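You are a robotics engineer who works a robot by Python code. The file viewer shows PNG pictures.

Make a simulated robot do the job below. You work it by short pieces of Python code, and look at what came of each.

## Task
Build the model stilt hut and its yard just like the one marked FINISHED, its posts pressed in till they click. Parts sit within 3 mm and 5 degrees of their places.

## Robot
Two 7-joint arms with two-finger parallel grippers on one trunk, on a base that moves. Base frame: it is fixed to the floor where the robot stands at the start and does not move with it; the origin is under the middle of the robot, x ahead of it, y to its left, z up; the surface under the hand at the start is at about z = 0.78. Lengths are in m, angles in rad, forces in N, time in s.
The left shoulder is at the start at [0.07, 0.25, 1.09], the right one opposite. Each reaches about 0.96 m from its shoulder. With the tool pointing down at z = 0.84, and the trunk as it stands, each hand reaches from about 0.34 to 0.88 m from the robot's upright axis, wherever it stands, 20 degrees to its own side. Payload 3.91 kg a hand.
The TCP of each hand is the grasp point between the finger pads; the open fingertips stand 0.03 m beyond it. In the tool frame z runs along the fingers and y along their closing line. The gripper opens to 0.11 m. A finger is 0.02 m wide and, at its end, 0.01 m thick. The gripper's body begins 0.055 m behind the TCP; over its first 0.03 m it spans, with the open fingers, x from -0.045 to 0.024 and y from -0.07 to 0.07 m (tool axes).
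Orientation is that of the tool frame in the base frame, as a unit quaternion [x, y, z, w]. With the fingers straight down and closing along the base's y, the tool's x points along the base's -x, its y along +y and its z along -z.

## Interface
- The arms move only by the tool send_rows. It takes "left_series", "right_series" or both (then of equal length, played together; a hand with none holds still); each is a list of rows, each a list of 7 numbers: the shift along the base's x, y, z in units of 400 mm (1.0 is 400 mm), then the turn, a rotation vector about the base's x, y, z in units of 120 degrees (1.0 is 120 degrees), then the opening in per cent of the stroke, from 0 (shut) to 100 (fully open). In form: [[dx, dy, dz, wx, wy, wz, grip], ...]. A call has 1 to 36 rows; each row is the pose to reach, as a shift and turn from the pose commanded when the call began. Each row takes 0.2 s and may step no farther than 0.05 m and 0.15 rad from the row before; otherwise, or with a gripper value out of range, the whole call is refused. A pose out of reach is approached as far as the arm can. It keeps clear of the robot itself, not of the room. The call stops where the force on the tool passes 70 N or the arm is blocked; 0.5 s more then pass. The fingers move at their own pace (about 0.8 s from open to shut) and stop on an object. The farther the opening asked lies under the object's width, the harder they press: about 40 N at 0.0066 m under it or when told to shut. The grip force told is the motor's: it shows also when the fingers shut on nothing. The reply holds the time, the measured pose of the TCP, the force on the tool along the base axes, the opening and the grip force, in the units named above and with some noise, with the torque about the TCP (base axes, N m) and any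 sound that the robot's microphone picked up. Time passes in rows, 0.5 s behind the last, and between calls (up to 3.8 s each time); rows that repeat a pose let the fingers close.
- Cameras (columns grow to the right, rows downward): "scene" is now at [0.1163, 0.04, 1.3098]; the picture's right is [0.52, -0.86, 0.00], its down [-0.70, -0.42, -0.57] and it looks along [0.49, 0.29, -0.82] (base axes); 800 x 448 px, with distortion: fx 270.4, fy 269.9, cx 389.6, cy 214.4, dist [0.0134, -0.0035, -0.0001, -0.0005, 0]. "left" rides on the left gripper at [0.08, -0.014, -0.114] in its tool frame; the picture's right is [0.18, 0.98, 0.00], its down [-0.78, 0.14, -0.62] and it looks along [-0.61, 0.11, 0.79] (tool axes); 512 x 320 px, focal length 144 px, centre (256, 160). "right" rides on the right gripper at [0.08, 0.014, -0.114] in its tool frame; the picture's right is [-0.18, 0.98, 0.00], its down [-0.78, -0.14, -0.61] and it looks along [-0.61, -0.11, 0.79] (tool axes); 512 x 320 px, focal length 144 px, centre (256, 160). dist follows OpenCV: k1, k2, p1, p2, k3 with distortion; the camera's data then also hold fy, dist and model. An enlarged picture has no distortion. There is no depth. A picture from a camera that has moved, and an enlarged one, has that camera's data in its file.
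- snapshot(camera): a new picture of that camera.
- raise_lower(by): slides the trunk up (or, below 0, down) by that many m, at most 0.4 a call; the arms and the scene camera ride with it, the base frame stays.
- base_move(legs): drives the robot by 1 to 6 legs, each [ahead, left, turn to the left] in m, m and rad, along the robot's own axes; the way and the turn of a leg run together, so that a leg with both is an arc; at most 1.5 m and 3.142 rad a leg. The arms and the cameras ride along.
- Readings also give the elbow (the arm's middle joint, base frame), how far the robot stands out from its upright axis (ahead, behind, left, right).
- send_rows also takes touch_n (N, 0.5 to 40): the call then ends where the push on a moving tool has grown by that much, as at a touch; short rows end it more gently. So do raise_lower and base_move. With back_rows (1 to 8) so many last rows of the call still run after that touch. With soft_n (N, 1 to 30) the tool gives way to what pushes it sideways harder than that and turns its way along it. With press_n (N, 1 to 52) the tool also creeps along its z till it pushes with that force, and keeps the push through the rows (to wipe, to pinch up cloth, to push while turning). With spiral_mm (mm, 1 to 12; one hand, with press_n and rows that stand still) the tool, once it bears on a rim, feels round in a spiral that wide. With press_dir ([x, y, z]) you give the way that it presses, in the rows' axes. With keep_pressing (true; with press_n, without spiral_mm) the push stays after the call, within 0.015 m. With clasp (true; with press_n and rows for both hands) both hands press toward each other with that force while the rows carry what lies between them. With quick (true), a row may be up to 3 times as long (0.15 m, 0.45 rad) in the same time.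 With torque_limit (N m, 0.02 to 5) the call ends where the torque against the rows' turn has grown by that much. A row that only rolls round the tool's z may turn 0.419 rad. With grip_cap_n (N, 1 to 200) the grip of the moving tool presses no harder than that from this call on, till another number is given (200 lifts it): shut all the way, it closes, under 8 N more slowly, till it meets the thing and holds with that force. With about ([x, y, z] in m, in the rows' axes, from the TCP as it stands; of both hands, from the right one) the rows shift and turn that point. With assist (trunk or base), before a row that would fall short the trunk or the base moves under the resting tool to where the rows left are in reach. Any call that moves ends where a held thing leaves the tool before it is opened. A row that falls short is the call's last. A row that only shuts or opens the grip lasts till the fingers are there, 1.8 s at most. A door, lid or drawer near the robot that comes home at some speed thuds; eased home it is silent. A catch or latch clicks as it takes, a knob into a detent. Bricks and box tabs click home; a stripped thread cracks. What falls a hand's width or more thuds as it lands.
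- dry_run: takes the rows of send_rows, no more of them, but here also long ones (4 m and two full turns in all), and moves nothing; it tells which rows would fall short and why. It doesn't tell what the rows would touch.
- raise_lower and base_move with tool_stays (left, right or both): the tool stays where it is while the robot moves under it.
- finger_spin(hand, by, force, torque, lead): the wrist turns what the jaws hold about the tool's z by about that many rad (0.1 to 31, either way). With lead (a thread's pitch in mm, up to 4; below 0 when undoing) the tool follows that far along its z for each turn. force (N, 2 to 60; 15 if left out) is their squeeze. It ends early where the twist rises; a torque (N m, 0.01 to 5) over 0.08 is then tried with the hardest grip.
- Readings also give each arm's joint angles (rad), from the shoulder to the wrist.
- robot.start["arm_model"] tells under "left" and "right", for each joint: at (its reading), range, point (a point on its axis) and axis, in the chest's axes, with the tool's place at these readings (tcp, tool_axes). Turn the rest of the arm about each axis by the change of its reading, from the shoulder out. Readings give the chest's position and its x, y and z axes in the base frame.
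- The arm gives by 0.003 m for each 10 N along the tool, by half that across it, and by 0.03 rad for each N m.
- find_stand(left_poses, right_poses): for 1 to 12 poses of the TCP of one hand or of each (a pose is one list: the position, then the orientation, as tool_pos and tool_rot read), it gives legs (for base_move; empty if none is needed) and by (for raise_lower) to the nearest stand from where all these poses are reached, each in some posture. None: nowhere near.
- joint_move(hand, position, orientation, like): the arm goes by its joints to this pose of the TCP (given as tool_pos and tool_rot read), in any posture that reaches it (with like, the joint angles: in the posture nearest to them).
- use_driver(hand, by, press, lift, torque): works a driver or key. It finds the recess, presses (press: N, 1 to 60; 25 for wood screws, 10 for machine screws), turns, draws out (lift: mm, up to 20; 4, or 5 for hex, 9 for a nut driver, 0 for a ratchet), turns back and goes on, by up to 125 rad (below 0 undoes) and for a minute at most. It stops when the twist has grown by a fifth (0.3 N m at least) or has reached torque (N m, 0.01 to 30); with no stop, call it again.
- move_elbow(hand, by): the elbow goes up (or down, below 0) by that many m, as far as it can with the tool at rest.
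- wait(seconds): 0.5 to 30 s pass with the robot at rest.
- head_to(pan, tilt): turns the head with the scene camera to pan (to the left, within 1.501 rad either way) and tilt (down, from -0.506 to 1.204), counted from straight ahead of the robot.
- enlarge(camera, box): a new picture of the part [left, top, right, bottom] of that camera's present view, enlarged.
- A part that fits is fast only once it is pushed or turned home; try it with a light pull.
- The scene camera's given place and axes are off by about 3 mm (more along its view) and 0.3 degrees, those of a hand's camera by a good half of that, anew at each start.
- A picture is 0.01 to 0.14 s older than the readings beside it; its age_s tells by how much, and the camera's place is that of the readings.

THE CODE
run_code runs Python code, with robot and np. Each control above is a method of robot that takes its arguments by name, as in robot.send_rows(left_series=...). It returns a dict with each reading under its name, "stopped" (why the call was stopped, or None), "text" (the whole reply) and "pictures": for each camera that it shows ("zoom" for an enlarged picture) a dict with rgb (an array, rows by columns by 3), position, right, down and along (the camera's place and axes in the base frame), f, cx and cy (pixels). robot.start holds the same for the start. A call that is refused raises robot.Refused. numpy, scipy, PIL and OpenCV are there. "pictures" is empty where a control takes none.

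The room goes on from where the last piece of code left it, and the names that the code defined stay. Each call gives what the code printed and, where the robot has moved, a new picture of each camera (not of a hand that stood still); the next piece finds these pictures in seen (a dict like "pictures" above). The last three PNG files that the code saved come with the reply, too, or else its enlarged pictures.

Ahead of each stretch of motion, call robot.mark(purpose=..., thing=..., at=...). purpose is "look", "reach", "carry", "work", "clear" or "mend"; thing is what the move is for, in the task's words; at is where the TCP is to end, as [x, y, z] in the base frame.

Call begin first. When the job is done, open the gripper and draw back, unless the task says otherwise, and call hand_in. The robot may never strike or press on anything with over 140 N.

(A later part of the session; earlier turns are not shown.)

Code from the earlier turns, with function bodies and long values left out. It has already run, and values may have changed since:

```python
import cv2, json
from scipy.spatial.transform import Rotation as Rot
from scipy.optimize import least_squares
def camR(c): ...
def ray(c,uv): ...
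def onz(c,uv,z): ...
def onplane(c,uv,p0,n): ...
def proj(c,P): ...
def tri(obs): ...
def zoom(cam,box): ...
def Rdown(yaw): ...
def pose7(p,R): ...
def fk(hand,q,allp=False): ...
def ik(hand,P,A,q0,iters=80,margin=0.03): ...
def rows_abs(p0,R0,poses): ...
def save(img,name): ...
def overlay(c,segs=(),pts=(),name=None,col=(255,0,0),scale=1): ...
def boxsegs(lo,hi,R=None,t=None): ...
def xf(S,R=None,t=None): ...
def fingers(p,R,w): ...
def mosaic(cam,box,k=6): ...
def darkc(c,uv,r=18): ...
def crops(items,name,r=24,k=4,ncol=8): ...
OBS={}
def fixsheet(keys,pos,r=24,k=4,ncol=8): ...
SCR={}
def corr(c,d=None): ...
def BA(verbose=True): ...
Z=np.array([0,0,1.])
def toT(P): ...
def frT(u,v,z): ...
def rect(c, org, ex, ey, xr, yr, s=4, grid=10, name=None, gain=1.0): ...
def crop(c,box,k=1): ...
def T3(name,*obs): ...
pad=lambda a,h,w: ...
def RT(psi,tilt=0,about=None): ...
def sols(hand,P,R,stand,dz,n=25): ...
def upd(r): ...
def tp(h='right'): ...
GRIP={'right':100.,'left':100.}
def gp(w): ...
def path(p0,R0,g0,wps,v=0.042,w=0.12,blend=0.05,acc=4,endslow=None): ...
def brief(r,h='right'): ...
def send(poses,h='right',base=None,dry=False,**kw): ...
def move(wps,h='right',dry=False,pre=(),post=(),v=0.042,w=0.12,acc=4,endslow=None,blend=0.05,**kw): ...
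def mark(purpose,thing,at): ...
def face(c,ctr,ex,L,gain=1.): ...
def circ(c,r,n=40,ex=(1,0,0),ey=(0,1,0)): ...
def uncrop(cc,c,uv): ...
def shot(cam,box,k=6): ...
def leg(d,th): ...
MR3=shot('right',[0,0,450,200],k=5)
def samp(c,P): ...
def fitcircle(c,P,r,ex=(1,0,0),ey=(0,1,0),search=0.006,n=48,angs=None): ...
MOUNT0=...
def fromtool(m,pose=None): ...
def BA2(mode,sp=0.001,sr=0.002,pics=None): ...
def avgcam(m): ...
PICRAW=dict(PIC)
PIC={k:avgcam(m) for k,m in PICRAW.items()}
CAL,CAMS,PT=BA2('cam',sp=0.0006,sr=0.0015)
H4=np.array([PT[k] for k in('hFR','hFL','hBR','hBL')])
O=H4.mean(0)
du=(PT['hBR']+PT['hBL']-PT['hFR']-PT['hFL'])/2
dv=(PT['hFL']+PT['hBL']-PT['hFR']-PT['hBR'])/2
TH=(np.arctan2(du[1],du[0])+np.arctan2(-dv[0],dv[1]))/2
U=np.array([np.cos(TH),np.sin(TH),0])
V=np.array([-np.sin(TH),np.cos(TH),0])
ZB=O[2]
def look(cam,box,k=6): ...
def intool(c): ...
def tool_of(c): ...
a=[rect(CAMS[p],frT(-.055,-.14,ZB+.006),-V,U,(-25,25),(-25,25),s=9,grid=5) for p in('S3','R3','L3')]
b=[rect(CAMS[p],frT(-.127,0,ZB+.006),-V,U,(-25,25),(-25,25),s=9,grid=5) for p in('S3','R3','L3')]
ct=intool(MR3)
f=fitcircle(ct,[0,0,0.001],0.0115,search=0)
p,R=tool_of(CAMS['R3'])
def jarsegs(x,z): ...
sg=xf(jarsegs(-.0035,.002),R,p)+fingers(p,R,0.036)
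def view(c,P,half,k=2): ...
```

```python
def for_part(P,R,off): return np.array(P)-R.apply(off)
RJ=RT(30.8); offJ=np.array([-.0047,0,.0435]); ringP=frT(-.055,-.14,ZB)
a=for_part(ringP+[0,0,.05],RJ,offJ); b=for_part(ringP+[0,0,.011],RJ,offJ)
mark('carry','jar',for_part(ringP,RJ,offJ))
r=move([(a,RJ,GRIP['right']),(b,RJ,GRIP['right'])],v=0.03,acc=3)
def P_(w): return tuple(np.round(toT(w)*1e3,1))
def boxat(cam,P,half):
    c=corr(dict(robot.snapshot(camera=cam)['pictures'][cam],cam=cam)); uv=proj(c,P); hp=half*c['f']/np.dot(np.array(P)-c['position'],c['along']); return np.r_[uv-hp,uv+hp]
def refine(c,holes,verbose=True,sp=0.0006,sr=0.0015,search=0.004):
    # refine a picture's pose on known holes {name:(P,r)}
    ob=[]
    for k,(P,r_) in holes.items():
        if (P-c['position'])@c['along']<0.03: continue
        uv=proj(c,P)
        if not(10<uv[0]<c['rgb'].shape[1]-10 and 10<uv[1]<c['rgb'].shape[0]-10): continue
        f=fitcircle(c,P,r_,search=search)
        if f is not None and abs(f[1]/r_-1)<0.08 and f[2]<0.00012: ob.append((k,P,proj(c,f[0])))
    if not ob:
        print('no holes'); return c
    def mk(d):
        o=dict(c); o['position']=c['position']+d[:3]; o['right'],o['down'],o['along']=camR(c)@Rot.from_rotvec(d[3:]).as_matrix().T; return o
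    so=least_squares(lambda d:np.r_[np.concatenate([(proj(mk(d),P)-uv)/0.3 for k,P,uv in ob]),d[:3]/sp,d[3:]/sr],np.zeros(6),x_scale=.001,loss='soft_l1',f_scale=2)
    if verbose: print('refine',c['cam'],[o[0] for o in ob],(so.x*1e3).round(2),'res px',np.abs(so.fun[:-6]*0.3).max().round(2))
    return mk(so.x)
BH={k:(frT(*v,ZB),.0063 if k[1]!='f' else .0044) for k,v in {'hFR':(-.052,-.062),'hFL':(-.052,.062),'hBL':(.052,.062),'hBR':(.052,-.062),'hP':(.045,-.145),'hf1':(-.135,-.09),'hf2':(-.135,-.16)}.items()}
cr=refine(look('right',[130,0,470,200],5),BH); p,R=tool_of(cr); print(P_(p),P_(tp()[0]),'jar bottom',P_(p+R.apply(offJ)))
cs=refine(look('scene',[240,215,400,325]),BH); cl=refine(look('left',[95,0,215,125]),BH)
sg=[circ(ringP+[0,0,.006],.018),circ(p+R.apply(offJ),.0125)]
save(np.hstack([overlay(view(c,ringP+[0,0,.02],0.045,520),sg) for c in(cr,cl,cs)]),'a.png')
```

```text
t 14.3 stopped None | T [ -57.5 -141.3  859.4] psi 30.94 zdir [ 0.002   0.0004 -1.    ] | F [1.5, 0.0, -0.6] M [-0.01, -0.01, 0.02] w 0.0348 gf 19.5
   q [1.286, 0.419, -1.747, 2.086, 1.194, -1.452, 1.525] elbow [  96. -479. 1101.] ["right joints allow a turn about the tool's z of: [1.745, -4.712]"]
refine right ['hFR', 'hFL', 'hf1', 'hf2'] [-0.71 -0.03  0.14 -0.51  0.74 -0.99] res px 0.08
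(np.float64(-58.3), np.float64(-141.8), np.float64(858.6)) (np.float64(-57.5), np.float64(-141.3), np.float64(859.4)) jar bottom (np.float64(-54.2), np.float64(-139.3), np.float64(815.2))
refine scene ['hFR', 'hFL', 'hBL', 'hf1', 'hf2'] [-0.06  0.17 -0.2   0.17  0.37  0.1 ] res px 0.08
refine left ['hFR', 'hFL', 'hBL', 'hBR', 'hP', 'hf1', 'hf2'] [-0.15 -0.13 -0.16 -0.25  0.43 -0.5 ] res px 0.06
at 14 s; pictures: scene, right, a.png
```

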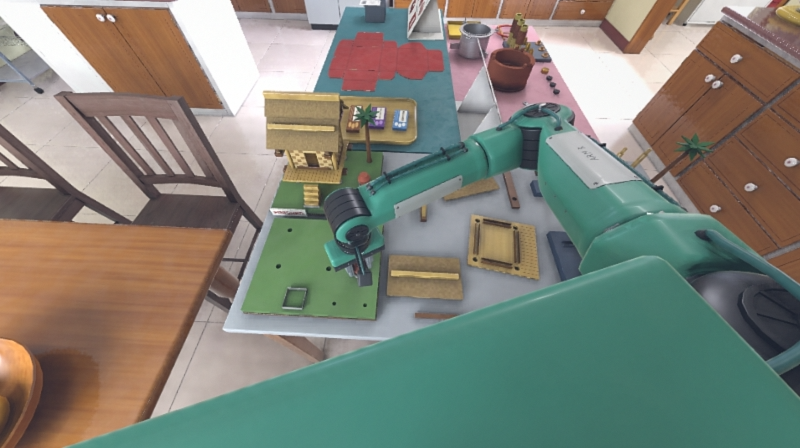

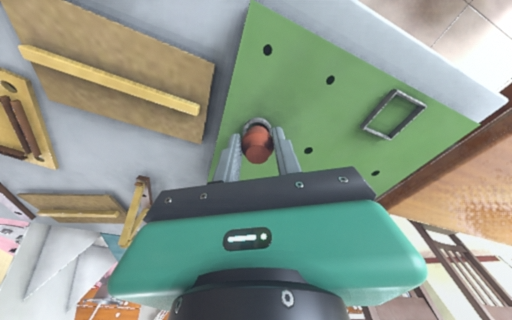

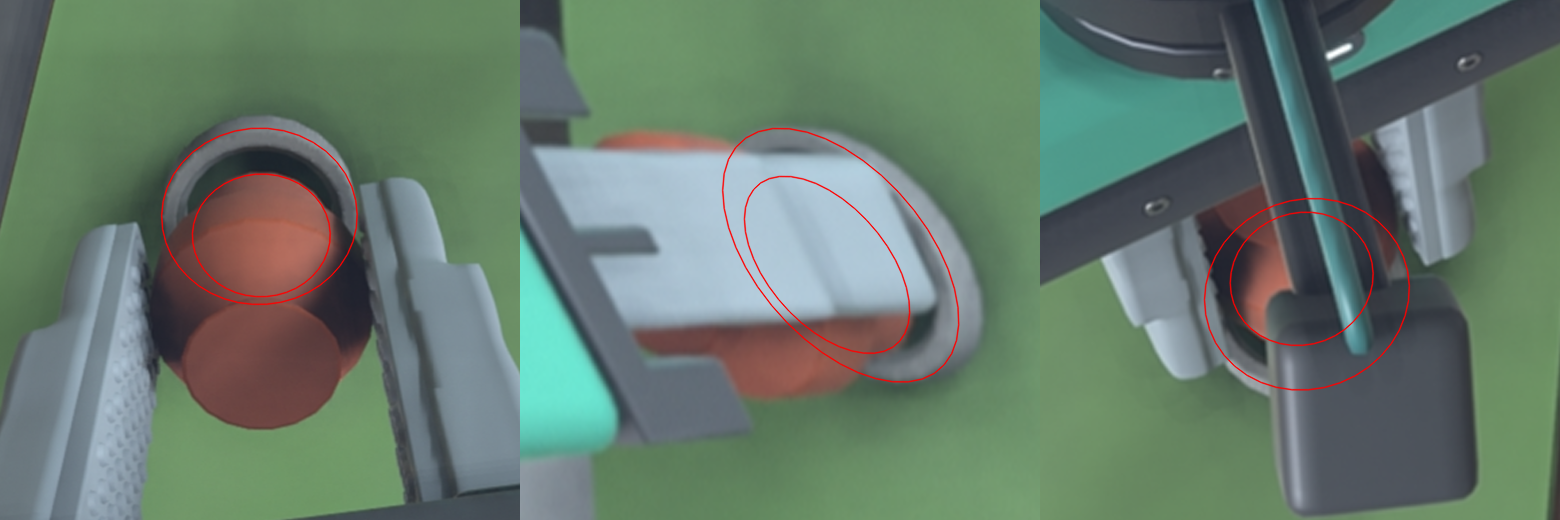

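```python
def shift(d,n=None,g=None,step=0.004,rot=None,h='right',**kw):
    # straight relative move, d in the hut frame (u,v,z) or a list of such corner points
    p0,R0=tp(h); g=GRIP[h] if g is None else g; ds=np.atleast_2d(np.array(d,float)); ps=[]; prev=np.zeros(3)
    for j,dd in enumerate(ds):
        m=max(1,int(np.ceil(np.linalg.norm(dd-prev)/step-1e-6)))
        for i in range(1,m+1):
            x=prev+(dd-prev)*i/m; f=i/m if j==0 else 1
            ps.append((p0+x[0]*U+x[1]*V+x[2]*Z,(Rot.from_rotvec(np.array(rot)*f)*R0 if rot is not None else R0),g))
        prev=dd
    return send(ps,h,**kw)
r=shift([[-.0008,-.0007,-.003],[-.0008,-.0007,-.014]],touch_n=5)
cr=refine(look('right',[130,0,470,200],5),BH); p,R=tool_of(cr); print(P_(p),'jar bottom',P_(p+R.apply(offJ)))
```

```text
t 15.8 stopped stopped in row 4 (right hand): the force on the tool changed by as much as was asked; the commanded pose now lies on the row's line, as far along as the tool got | T [ -58.1 -141.9  849.3] psi 30.84 zdir [ 0.002   0.0004 -1.    ] | F [0.7, 0.7, 0.2] M [0.01, -0.02, 0.0] w 0.0348 gf 19.4
   q [1.271, 0.417, -1.758, 2.077, 1.173, -1.445, 1.525] elbow [  95. -472. 1094.] ["right joints allow a turn about the tool's z of: [1.745, -4.712]", "stopped in row 4 (right hand): the force on the tool changed by as much as was asked; the commanded pose now lies on the row's line, as far along as the tool got"]
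refine right ['hFR', 'hFL', 'hf1', 'hf2'] [-0.47 -0.69  1.21 -0.12  0.22 -0.25] res px 0.08
(np.float64(-59.3), np.float64(-142.3), np.float64(849.2)) jar bottom (np.float64(-55.1), np.float64(-139.9), np.float64(805.7))
at 16 s; pictures: scene, right, 318_zoom.png, 319_zoom.png, 320_zoom.png
```

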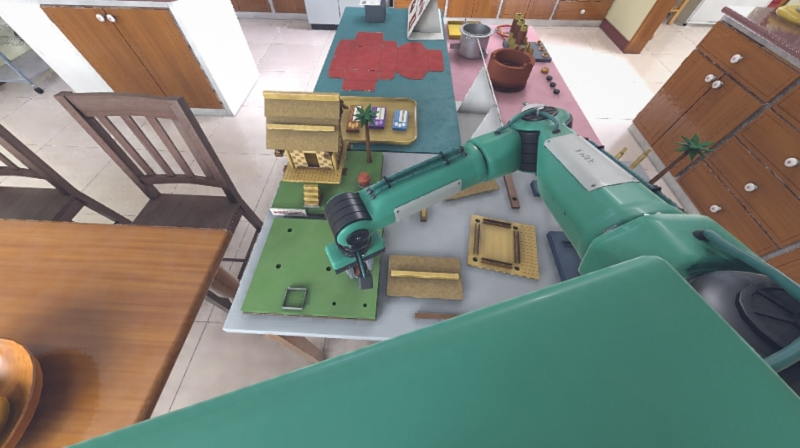

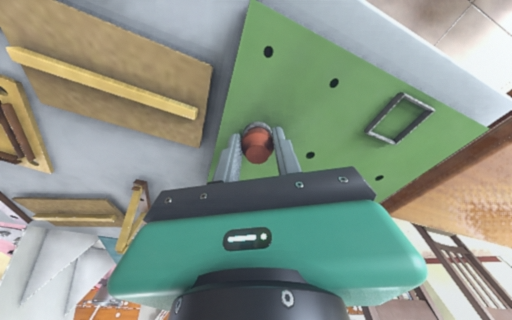

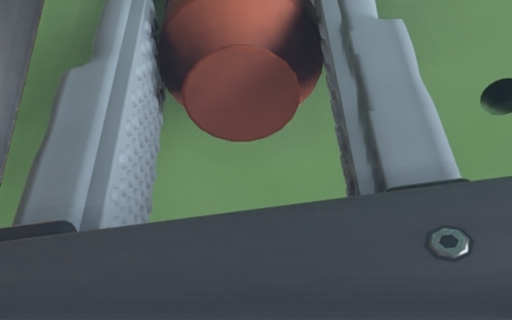

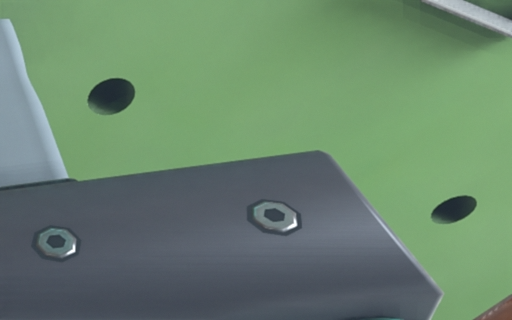

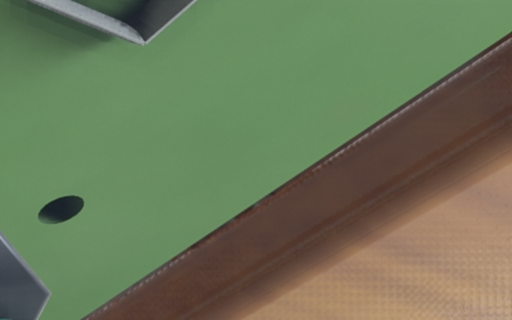

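```python
def quiet(): save(np.zeros((8,8,3)),'a.png')
cT=crop(CAMS['S0'],(1800,1130,3000,2230),1.3)
cR2=crop(CAMS['R2'],(0,0,600,160),2.5); save(cR2['rgb'],'a.png')
for z in(0.840,0.842,0.844):
    print(z,[P_(onz(cT,uv,z)) for uv in[(943,1163),(1320,1299)]])
ft=[onz(cT,uv,0.842) for uv in[(943,1163),(1320,1299)]]; FEN=(ft[0]+ft[1])/2
rect(CAMS['S0'],[FEN[0],FEN[1],0.80],-V,Z,(-60,60),(-25,65),s=8,grid=5,name='b.png')
f=toT(FEN); p0,R0=tp(); gO=gp(.05)
wps=[(p0+[0,0,.09],R0,gO),(frT(.08,-.50,.99),RT(60),gp(.036),0.25),(frT(f[0],f[1],.97),RT(90),gp(.036),0.1),(frT(f[0],f[1],.90),RT(90),gp(.036))]
r=move(wps,pre=[(p0,R0,gO)],dry=True)
```

```text
0.84 [(np.float64(-138.1), np.float64(-869.3), np.float64(840.0)), (np.float64(-137.9), np.float64(-939.7), np.float64(840.0))]
0.842 [(np.float64(-138.8), np.float64(-868.4), np.float64(842.0)), (np.float64(-138.6), np.float64(-938.6), np.float64(842.0))]
0.844 [(np.float64(-139.5), np.float64(-867.6), np.float64(844.0)), (np.float64(-139.3), np.float64(-937.4), np.float64(844.0))]
27 rows: every row is in reach
at 16 s; pictures: scene, a.png, b.png
```

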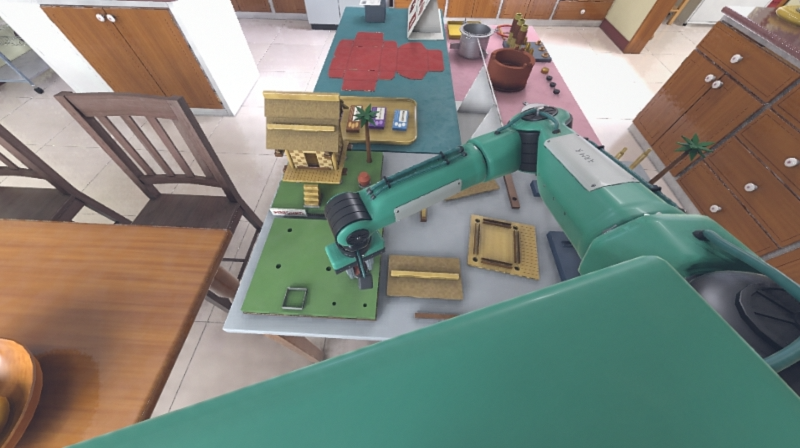

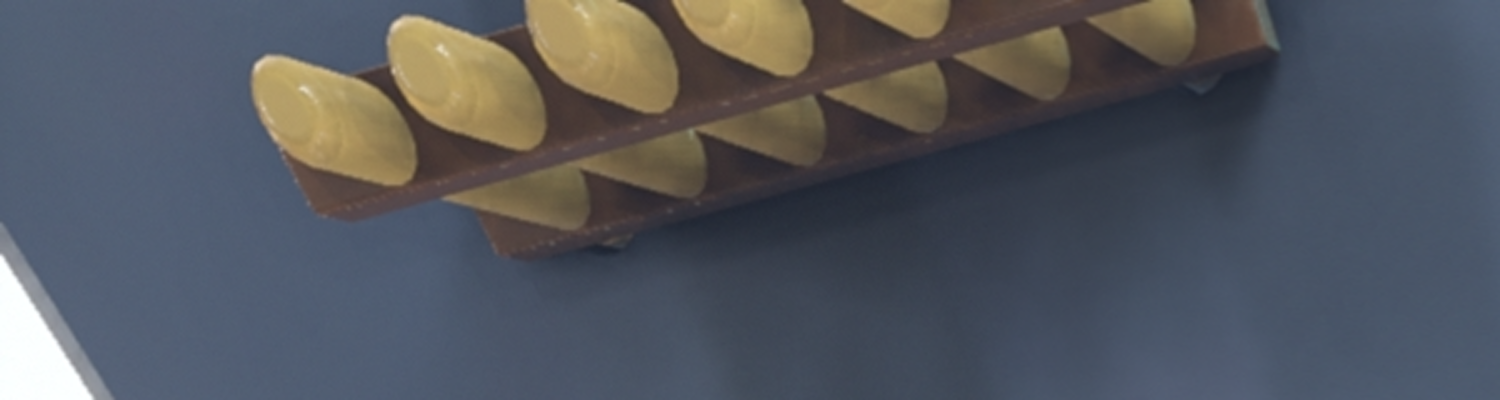

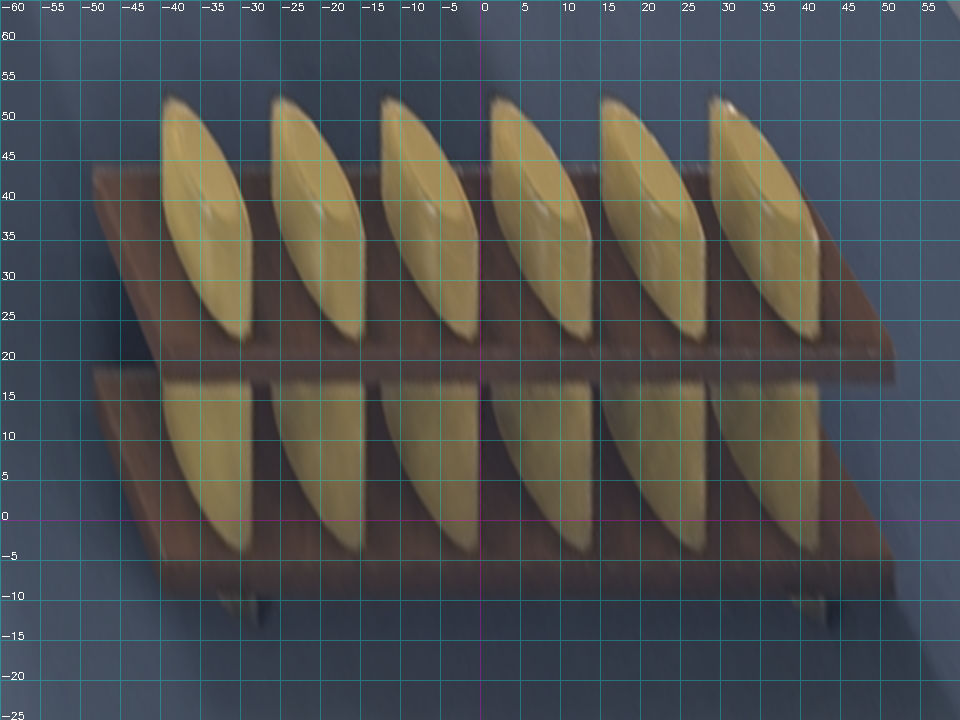

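```python
mark('reach','fence',frT(f[0],f[1],.85))
r=move(wps,pre=[(p0,R0,gO)])
cr=look('right',[150,0,400,190],6)
print(P_(tri([(cT,(1320,1299)),(cR2,(285,105))])[0]))
a=rect(cr,FEN,-V,U,(-55,55),(-25,25),s=10,grid=5); b=rect(cr,FEN-[0,0,.010],-V,U,(-55,55),(-25,25),s=10,grid=5); save(np.vstack([a,b]),'a.png')
save(cr['rgb'],'b.png')
```

```text
t 22.6 stopped None | T [-138.5 -903.7  900. ] psi 89.91 zdir [-0.0026  0.0031 -1.    ] | F [-0.1, 0.0, -0.5] M [0.01, 0.06, -0.03] w 0.0359 gf 0.0
   q [1.513, 2.454, -1.878, 1.902, 1.503, -1.236, -1.768] elbow [-476. -814. 1217.] ["right joints allow a turn about the tool's z of: [4.712, -1.222]"]
(np.float64(-138.1), np.float64(-939.8), np.float64(841.1))
at 23 s; pictures: scene, right, a.png, b.png
```

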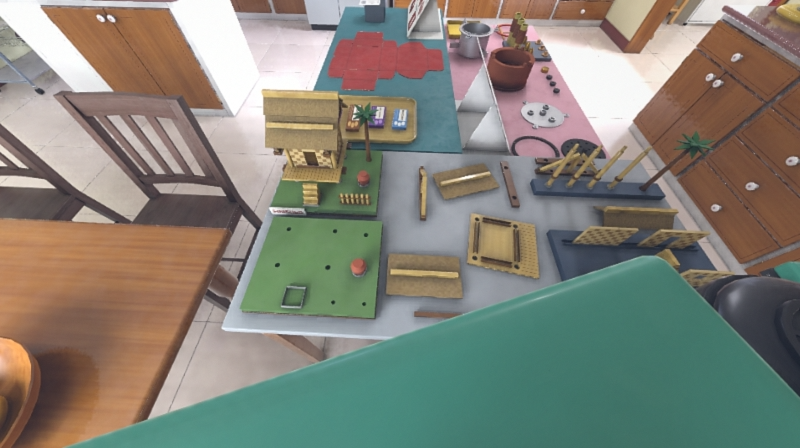

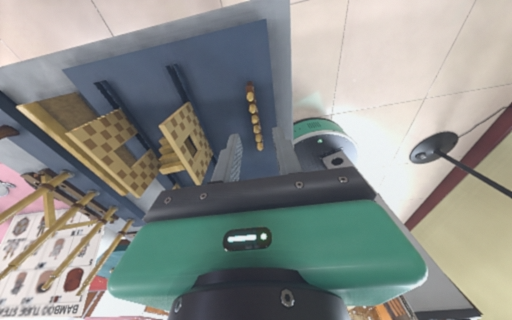

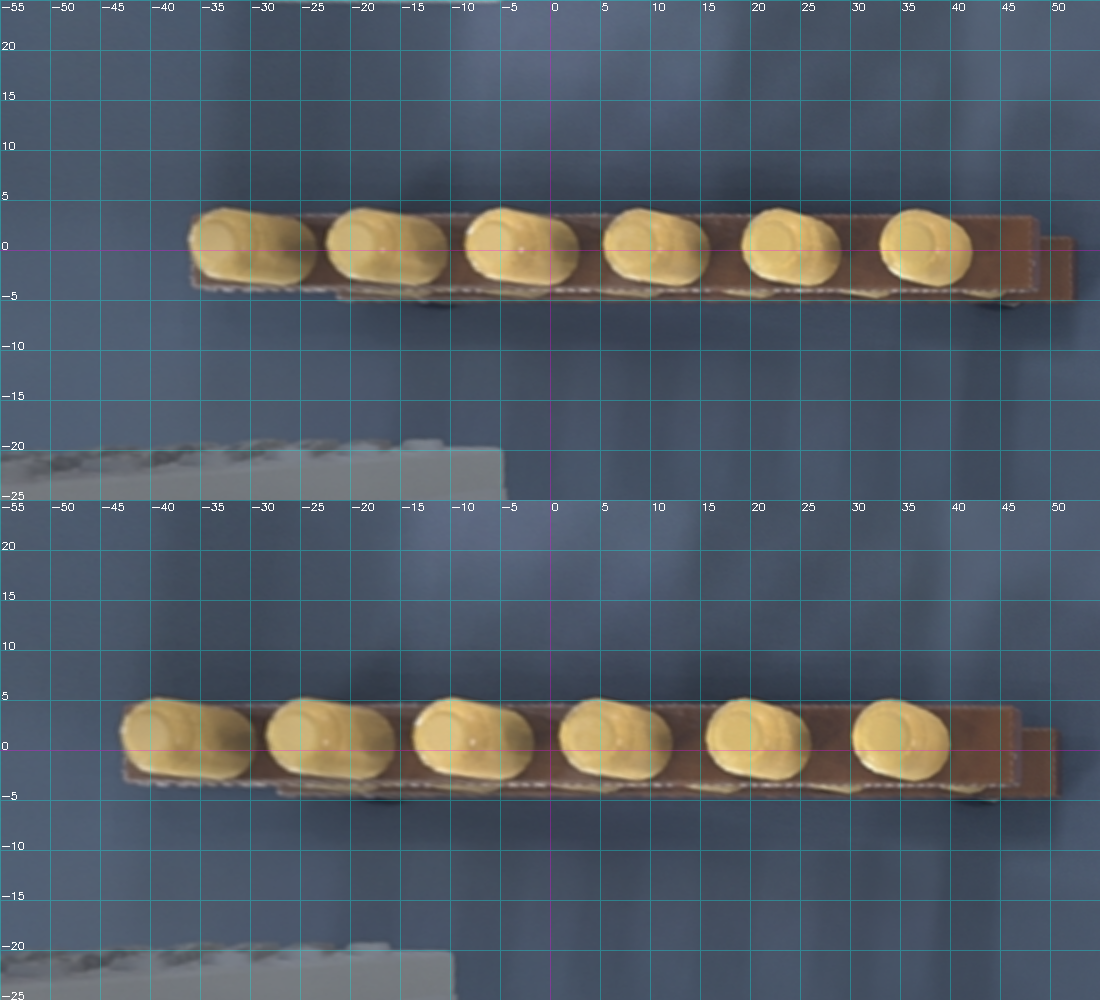

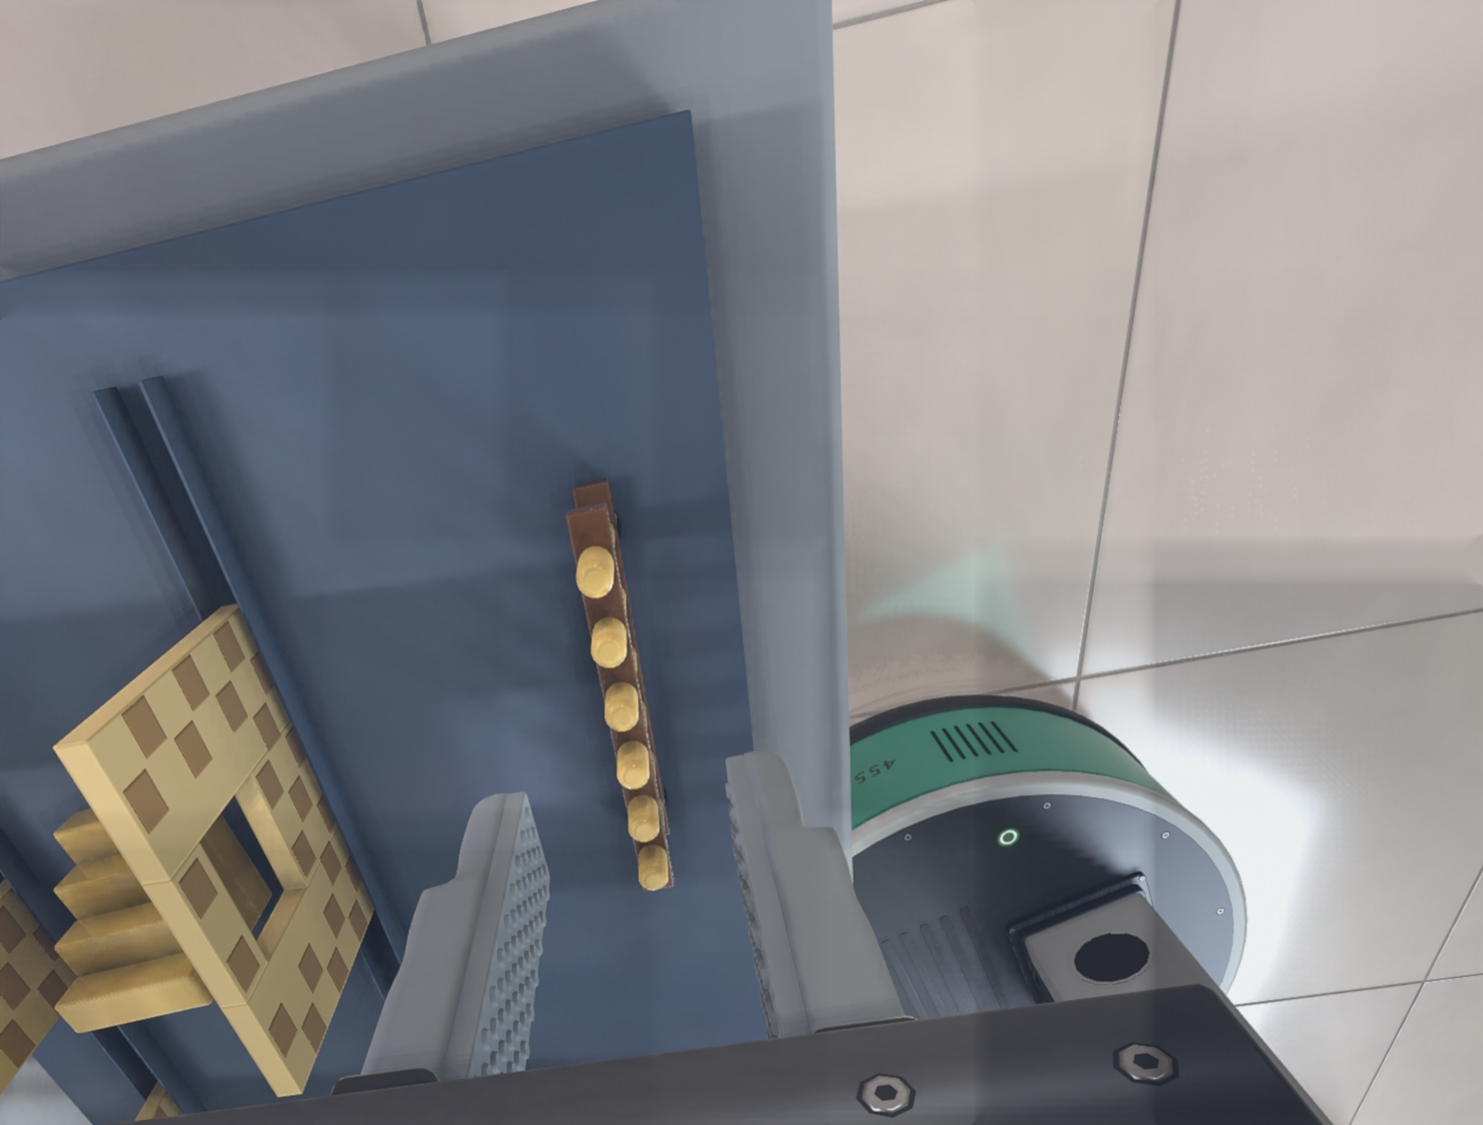

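```python
MS4=refine(look('scene',[235,85,720,325]),BH)
g=frT(-.1383,-.9035,.848)
r=move([(g,RT(90),gp(.030))],post=[(g,RT(90),0)],v=0.03,acc=2)
if r['stopped'] is None and 0.004<r['right_width']<0.011:
    p0,R0=tp(); hov=frT(-.135,-.125,ZB+.048+.030)
    mark('carry','fence',frT(-.135,-.125,ZB+.048))
    wps=[(p0+[0,0,.13],R0,0,0.08),(frT(.08,-.50,.99),RT(90),0,0.25),(frT(-.135,-.125,.96),RT(90),0,0.07),(hov,RT(90),0)]
    pre=[(p0+[0,0,z],R0,0) for z in(.004,.011,.021)]
    d=move(wps,pre=pre,acc=3,dry=True)
    if 'short' not in d['text']: r=move(wps,pre=pre,acc=3)
```

```text
refine scene ['hFR', 'hFL', 'hBL', 'hBR', 'hP', 'hf1', 'hf2'] [-0.16  0.13 -0.14  0.18  0.32  0.24] res px 0.14
t 24.2 stopped None | T [-139.2 -904.6  848.7] psi 89.98 zdir [-0.0031 -0.0026 -1.    ] | F [0.1, -0.2, 0.1] M [-0.02, 0.01, 0.0] w 0.0069 gf 40.3
   q [1.506, 2.395, -2.03, 1.852, 1.47, -1.075, -1.749] elbow [-455. -828. 1217.] ["right joints allow a turn about the tool's z of: [4.712, -1.222]"]
29 rows: every row is in reach
t 31.0 stopped None | T [-135.8 -124.5  882.6] psi 90.07 zdir [-0.0031 -0.0026 -1.    ] | F [-0.4, -0.8, -0.2] M [0.0, -0.01, 0.02] w 0.0069 gf 39.6
   q [1.22, 0.278, -1.669, 2.183, 1.185, -1.609, 0.695] elbow [  89. -421. 1067.] ["right joints allow a turn about the tool's z of: [2.443, -3.84]"]
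at 31 s; pictures: scene, right, 355_zoom.png, 356_zoom.png, 357_zoom.png
```

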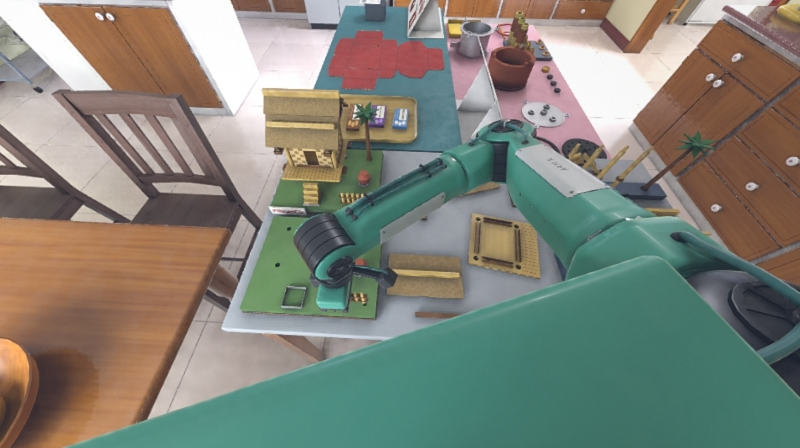

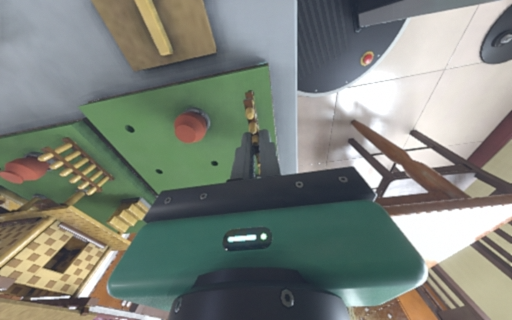

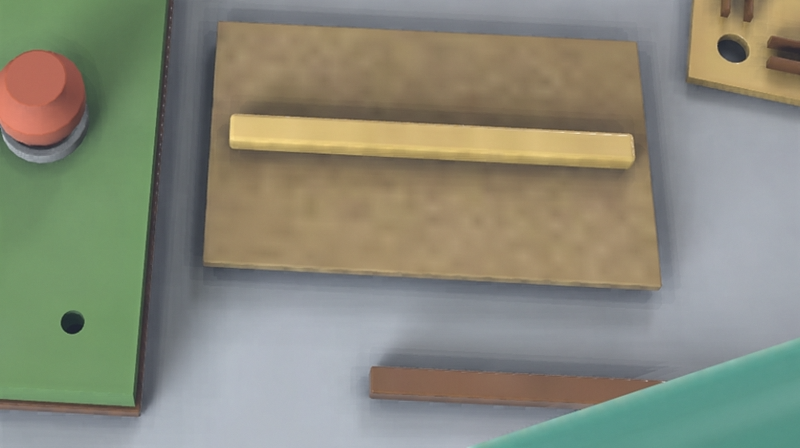

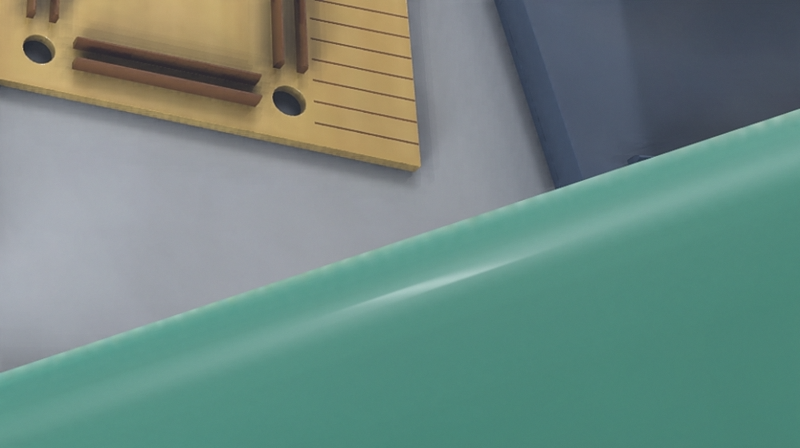

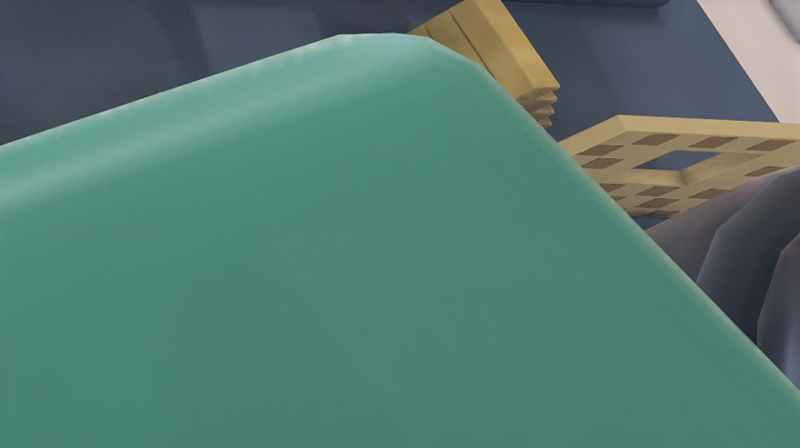

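```python
cr=refine(look('right',[110,60,310,190]),BH); p,R=tool_of(cr); print(P_(p),P_(tp()[0]))
cs=refine(look('scene',[255,215,390,325]),BH); cl=refine(look('left',[95,0,215,125]),BH)
def fencesegs(x=0,y=0,z0=0.008):
    S=[]
    for i in range(6): S.append(circ([x-.035+.014*i,y,z0],.0025))
    for s in(-1,1):
        S+= [circ([x+s*.035,y,z0+.04+dz],.004) for dz in(0.,.012)]
    S+=boxsegs((x-.045,y-.004,z0+.036),(x+.045,y+.004,z0+.04))
    return S
sg=xf(fencesegs(),R,p)
P=frT(-.135,-.125,ZB+.03)
save(np.hstack([overlay(view(c,P,0.07,600),sg) for c in(cr,cl,cs)]),'a.png')
save(np.hstack([view(c,P,0.07,600)['rgb'] for c in(cr,cl,cs)]),'b.png')
save(cv2.resize(MS4['rgb'],None,fx=.62,fy=.62,interpolation=cv2.INTER_AREA),'c.png')
```

```text
refine right ['hFR', 'hBR', 'hP'] [ 0.1  -0.15  0.13  0.34 -0.27 -0.43] res px 0.08
(np.float64(-136.0), np.float64(-124.2), np.float64(882.5)) (np.float64(-135.8), np.float64(-124.5), np.float64(882.6))
refine scene ['hFL', 'hBL', 'hf2'] [-0.14  0.17 -0.17  0.29  0.42  0.09] res px 0.12
refine left ['hFR', 'hFL', 'hBL', 'hBR', 'hP', 'hf1'] [-0.   -0.42 -0.21 -0.51  0.23 -1.67] res px 0.08
at 31 s; pictures: a.png, b.png, c.png
```

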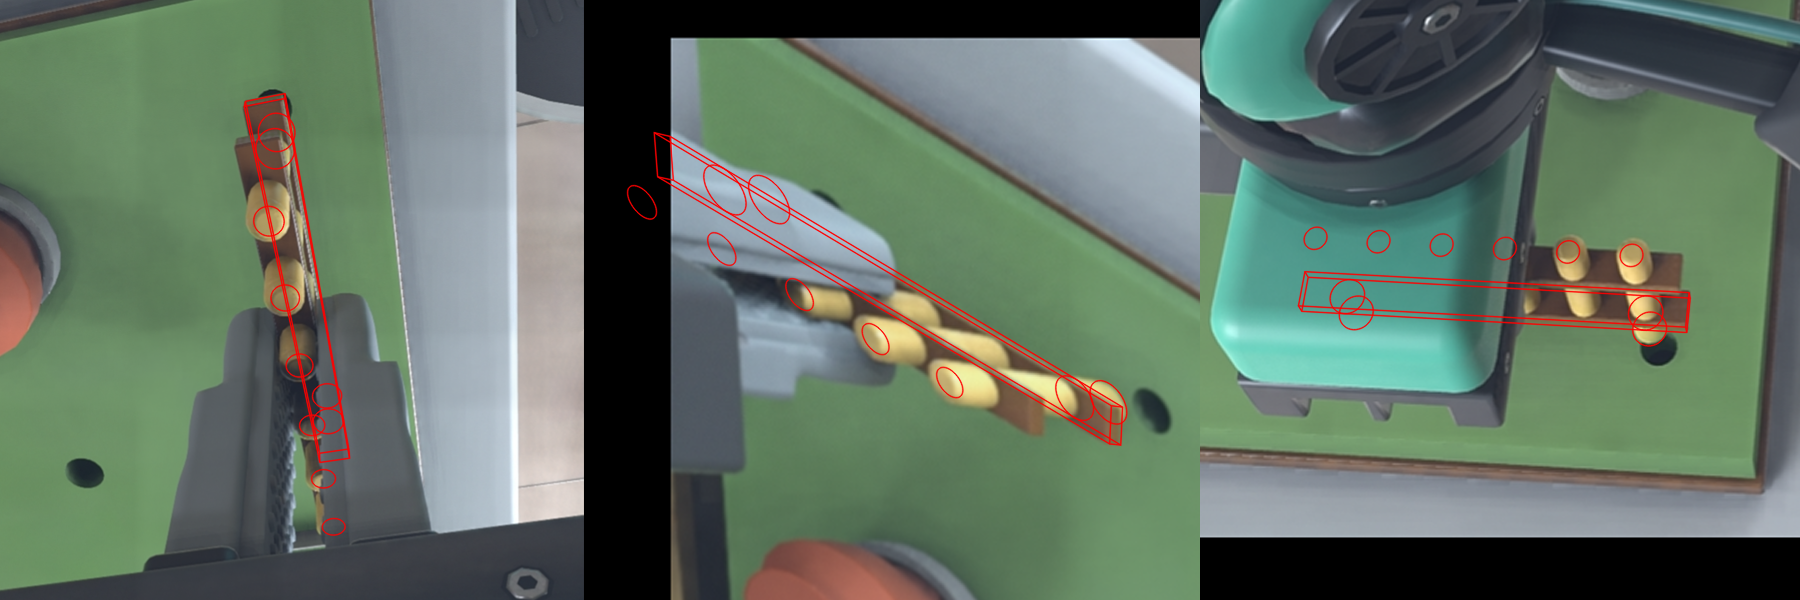

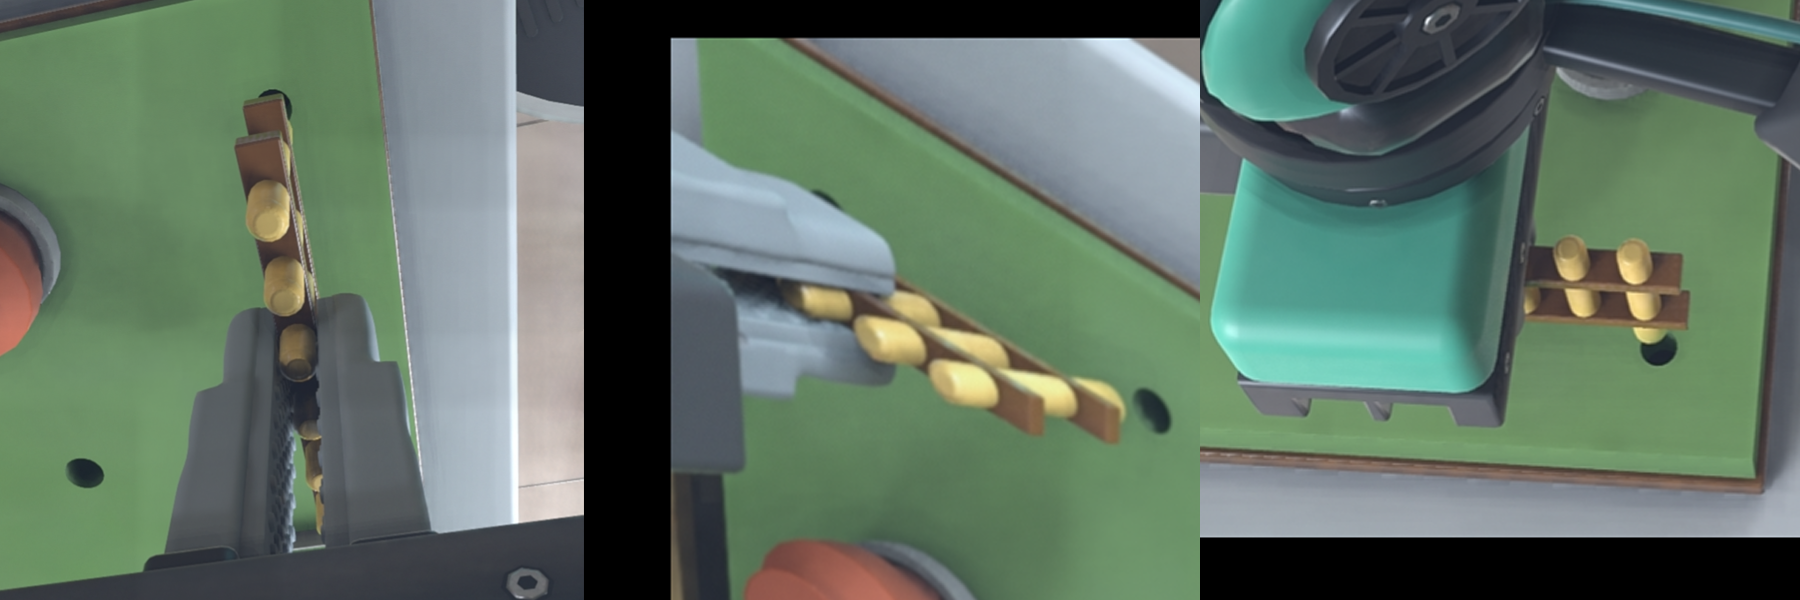

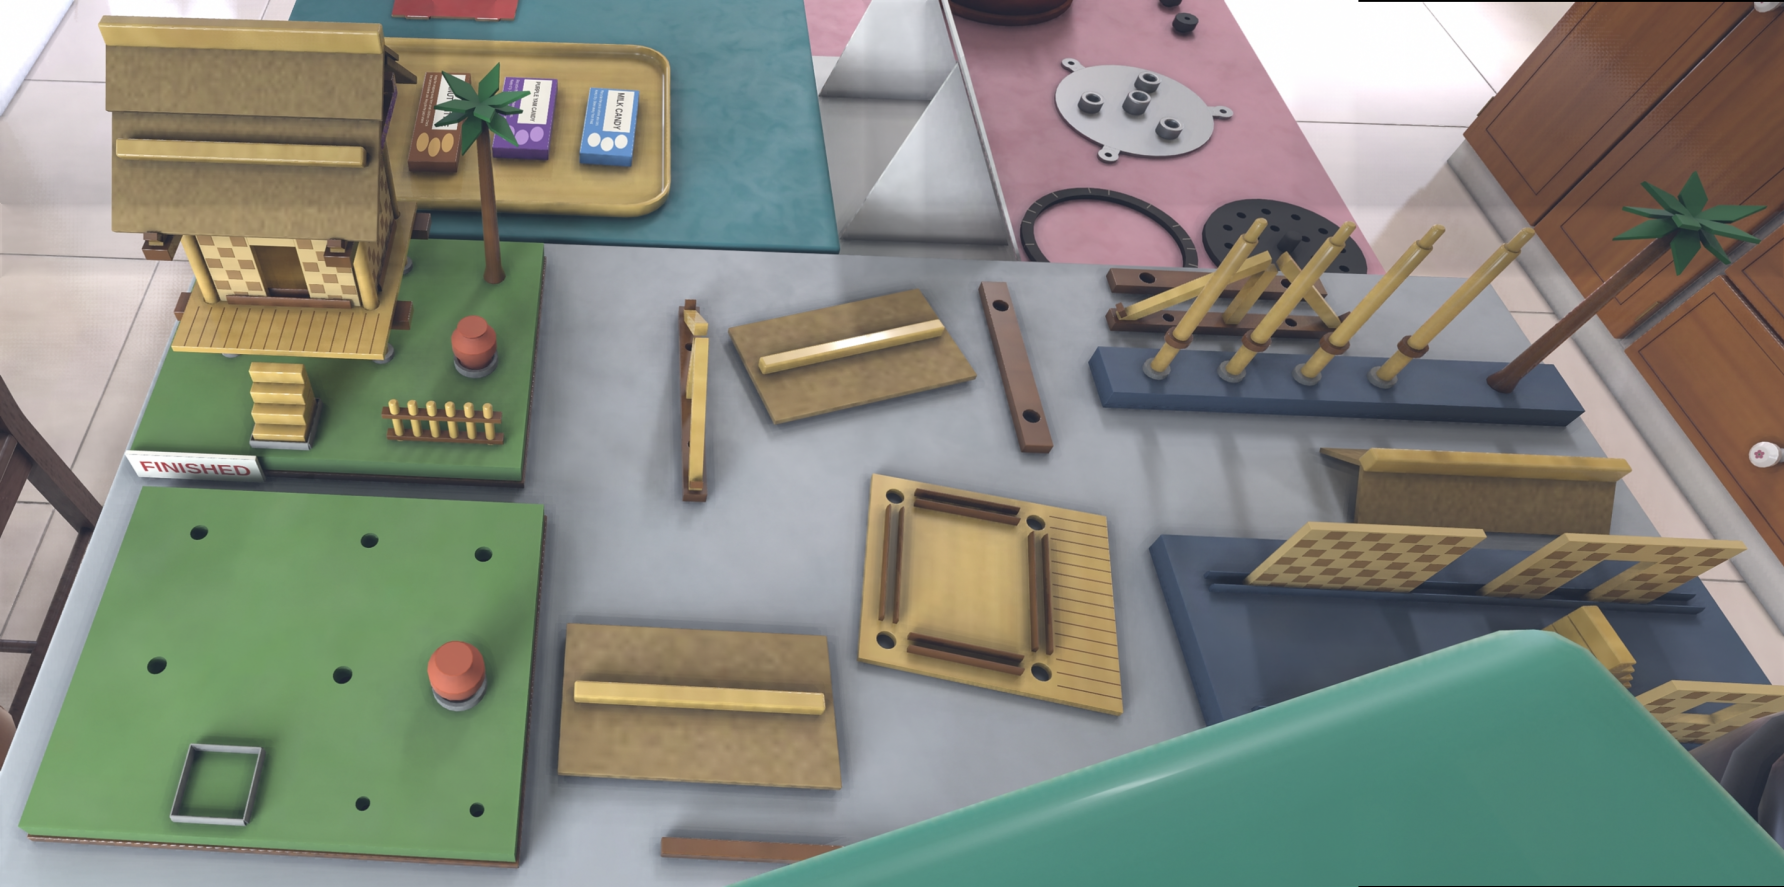

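```python
r=shift([[.0012,-.0003,-.010],[.0012,-.0003,-.033]],step=0.005,touch_n=6)
cr=refine(look('right',[110,60,310,190]),BH); p,R=tool_of(cr); print(P_(p),P_(tp()[0]))
cs=refine(look('scene',[255,215,390,325]),BH); cl=refine(look('left',[95,0,215,125]),BH)
P=frT(-.135,-.125,ZB+.015)
save(np.hstack([view(c,P,0.07,600)['rgb'] for c in(cr,cl,cs)]),'b.png')
```

```text
t 33.4 stopped stopped in row 8 (right hand): the force on the tool changed by as much as was asked; the commanded pose now lies on the row's line, as far along as the tool got | T [-134.2 -124.6  852.7] psi 89.91 zdir [-0.0072 -0.0007 -1.    ] | F [-1.9, 0.4, -0.2] M [-0.06, 0.1, 0.03] w 0.0069 gf 40.3
   q [1.189, 0.286, -1.721, 2.149, 1.126, -1.56, 0.672] elbow [  81. -426. 1058.] ["right joints allow a turn about the tool's z of: [2.618, -3.84]", "stopped in row 8 (right hand): the force on the tool changed by as much as was asked; the commanded pose now lies on the row's line, as far along as the tool got"]
refine right ['hFR', 'hBR'] [ 0.05 -0.15  0.59  0.57 -1.38  0.1 ] res px 0.09
(np.float64(-134.4), np.float64(-124.7), np.float64(852.7)) (np.float64(-134.2), np.float64(-124.6), np.float64(852.7))
refine scene ['hFL', 'hBL'] [-0.14  0.01  0.02  0.13  0.3   0.49] res px 0.06
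refine left ['hFR', 'hFL', 'hBL', 'hBR', 'hP'] [ 0.08 -0.45 -0.19 -0.56  0.3  -1.51] res px 0.13
at 33 s; pictures: scene, right, b.png
```

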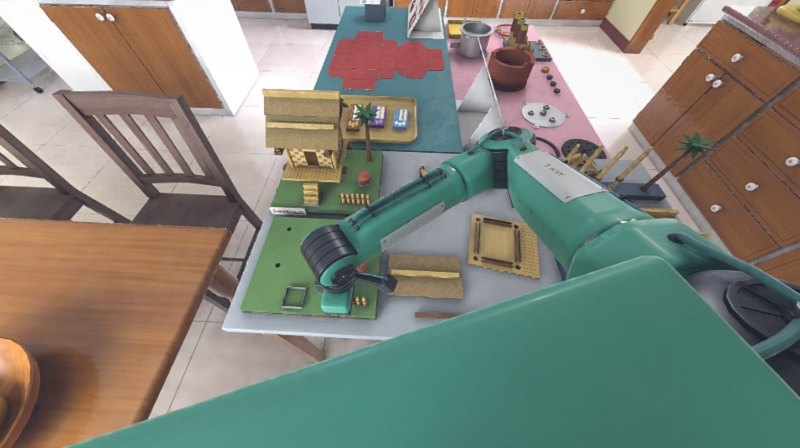

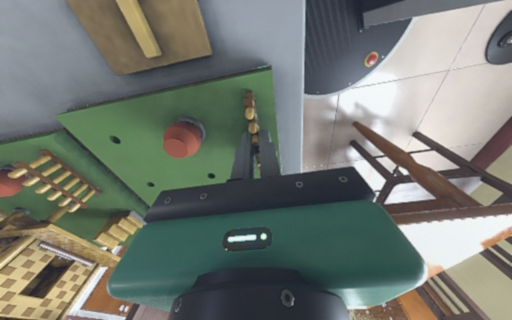

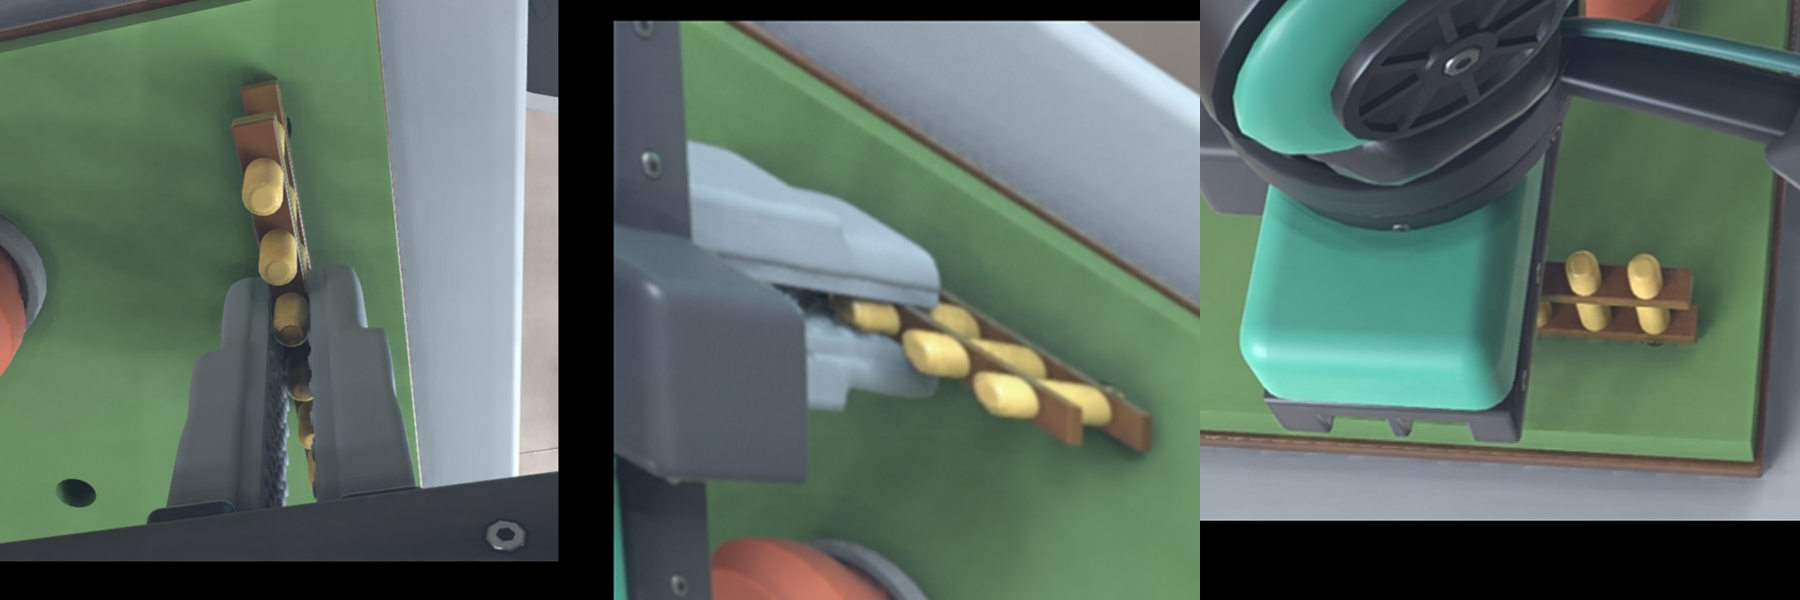

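```python
def fly(wps,release=None,lift=(),**kw):
    p0,R0=tp(); pre=[]
    g=GRIP['right']
    if release is not None: g=gp(release); pre.append((p0,R0,g))
    pre+=[(p0+np.array(d if np.ndim(d) else [0,0,d]),R0,g) for d in lift]
    kw.setdefault('acc',3)
    d=move(wps,pre=pre,dry=True,**{k:v for k,v in kw.items() if k in('v','w','acc','endslow','blend')})
    if 'every row is in reach' not in d['text']: raise RuntimeError('not in reach')
    return move(wps,pre=pre,**kw)
POSTS=[frT(.253,v,.955) for v in(-.6753,-.7353,-.7953,-.8553)]
p0,R0=tp(); gO=gp(.03)
mark('reach','post',POSTS[0]-[0,0,.025])
r=fly([(p0+[0,0,.12],R0,gO,.09),(POSTS[0]+[0,0,.09],RT(90),gO,.1),(POSTS[0]+[0,0,.045],RT(90),gO)],release=.026)
cr=look('right',[20,0,330,190],6)
def postsegs(P):
    return [circ(P+[0,0,dz],r_) for dz,r_ in[(0,.0025),(-.016,.006),(-.117,.009),(-.152,.0095)]]
sg=sum([postsegs(P) for P in POSTS],[])
overlay(cr,sg,name='a.png',scale=0.9)
cs=refine(look('scene',[240,215,390,325]),BH); save(cs['rgb'],'b.png')
```

```text
22 rows: every row is in reach
t 39.1 stopped None | T [ 253.5 -674.   999. ] psi 90.07 zdir [ 0.0044  0.001  -1.    ] | F [0.0, -0.1, 0.7] M [-0.03, 0.02, -0.02] w 0.0288 gf 0.0
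   q [1.262, 1.461, -1.265, 1.548, 1.534, -1.559, -1.14] elbow [ -96. -814. 1190.] ["right joints allow a turn about the tool's z of: [4.014, -1.745]"]
refine scene ['hFR', 'hFL', 'hBL', 'hBR', 'hP'] [-0.07  0.11 -0.21  0.19  0.26  0.34] res px 0.11
at 39 s; pictures: scene, right, a.png, b.png
```

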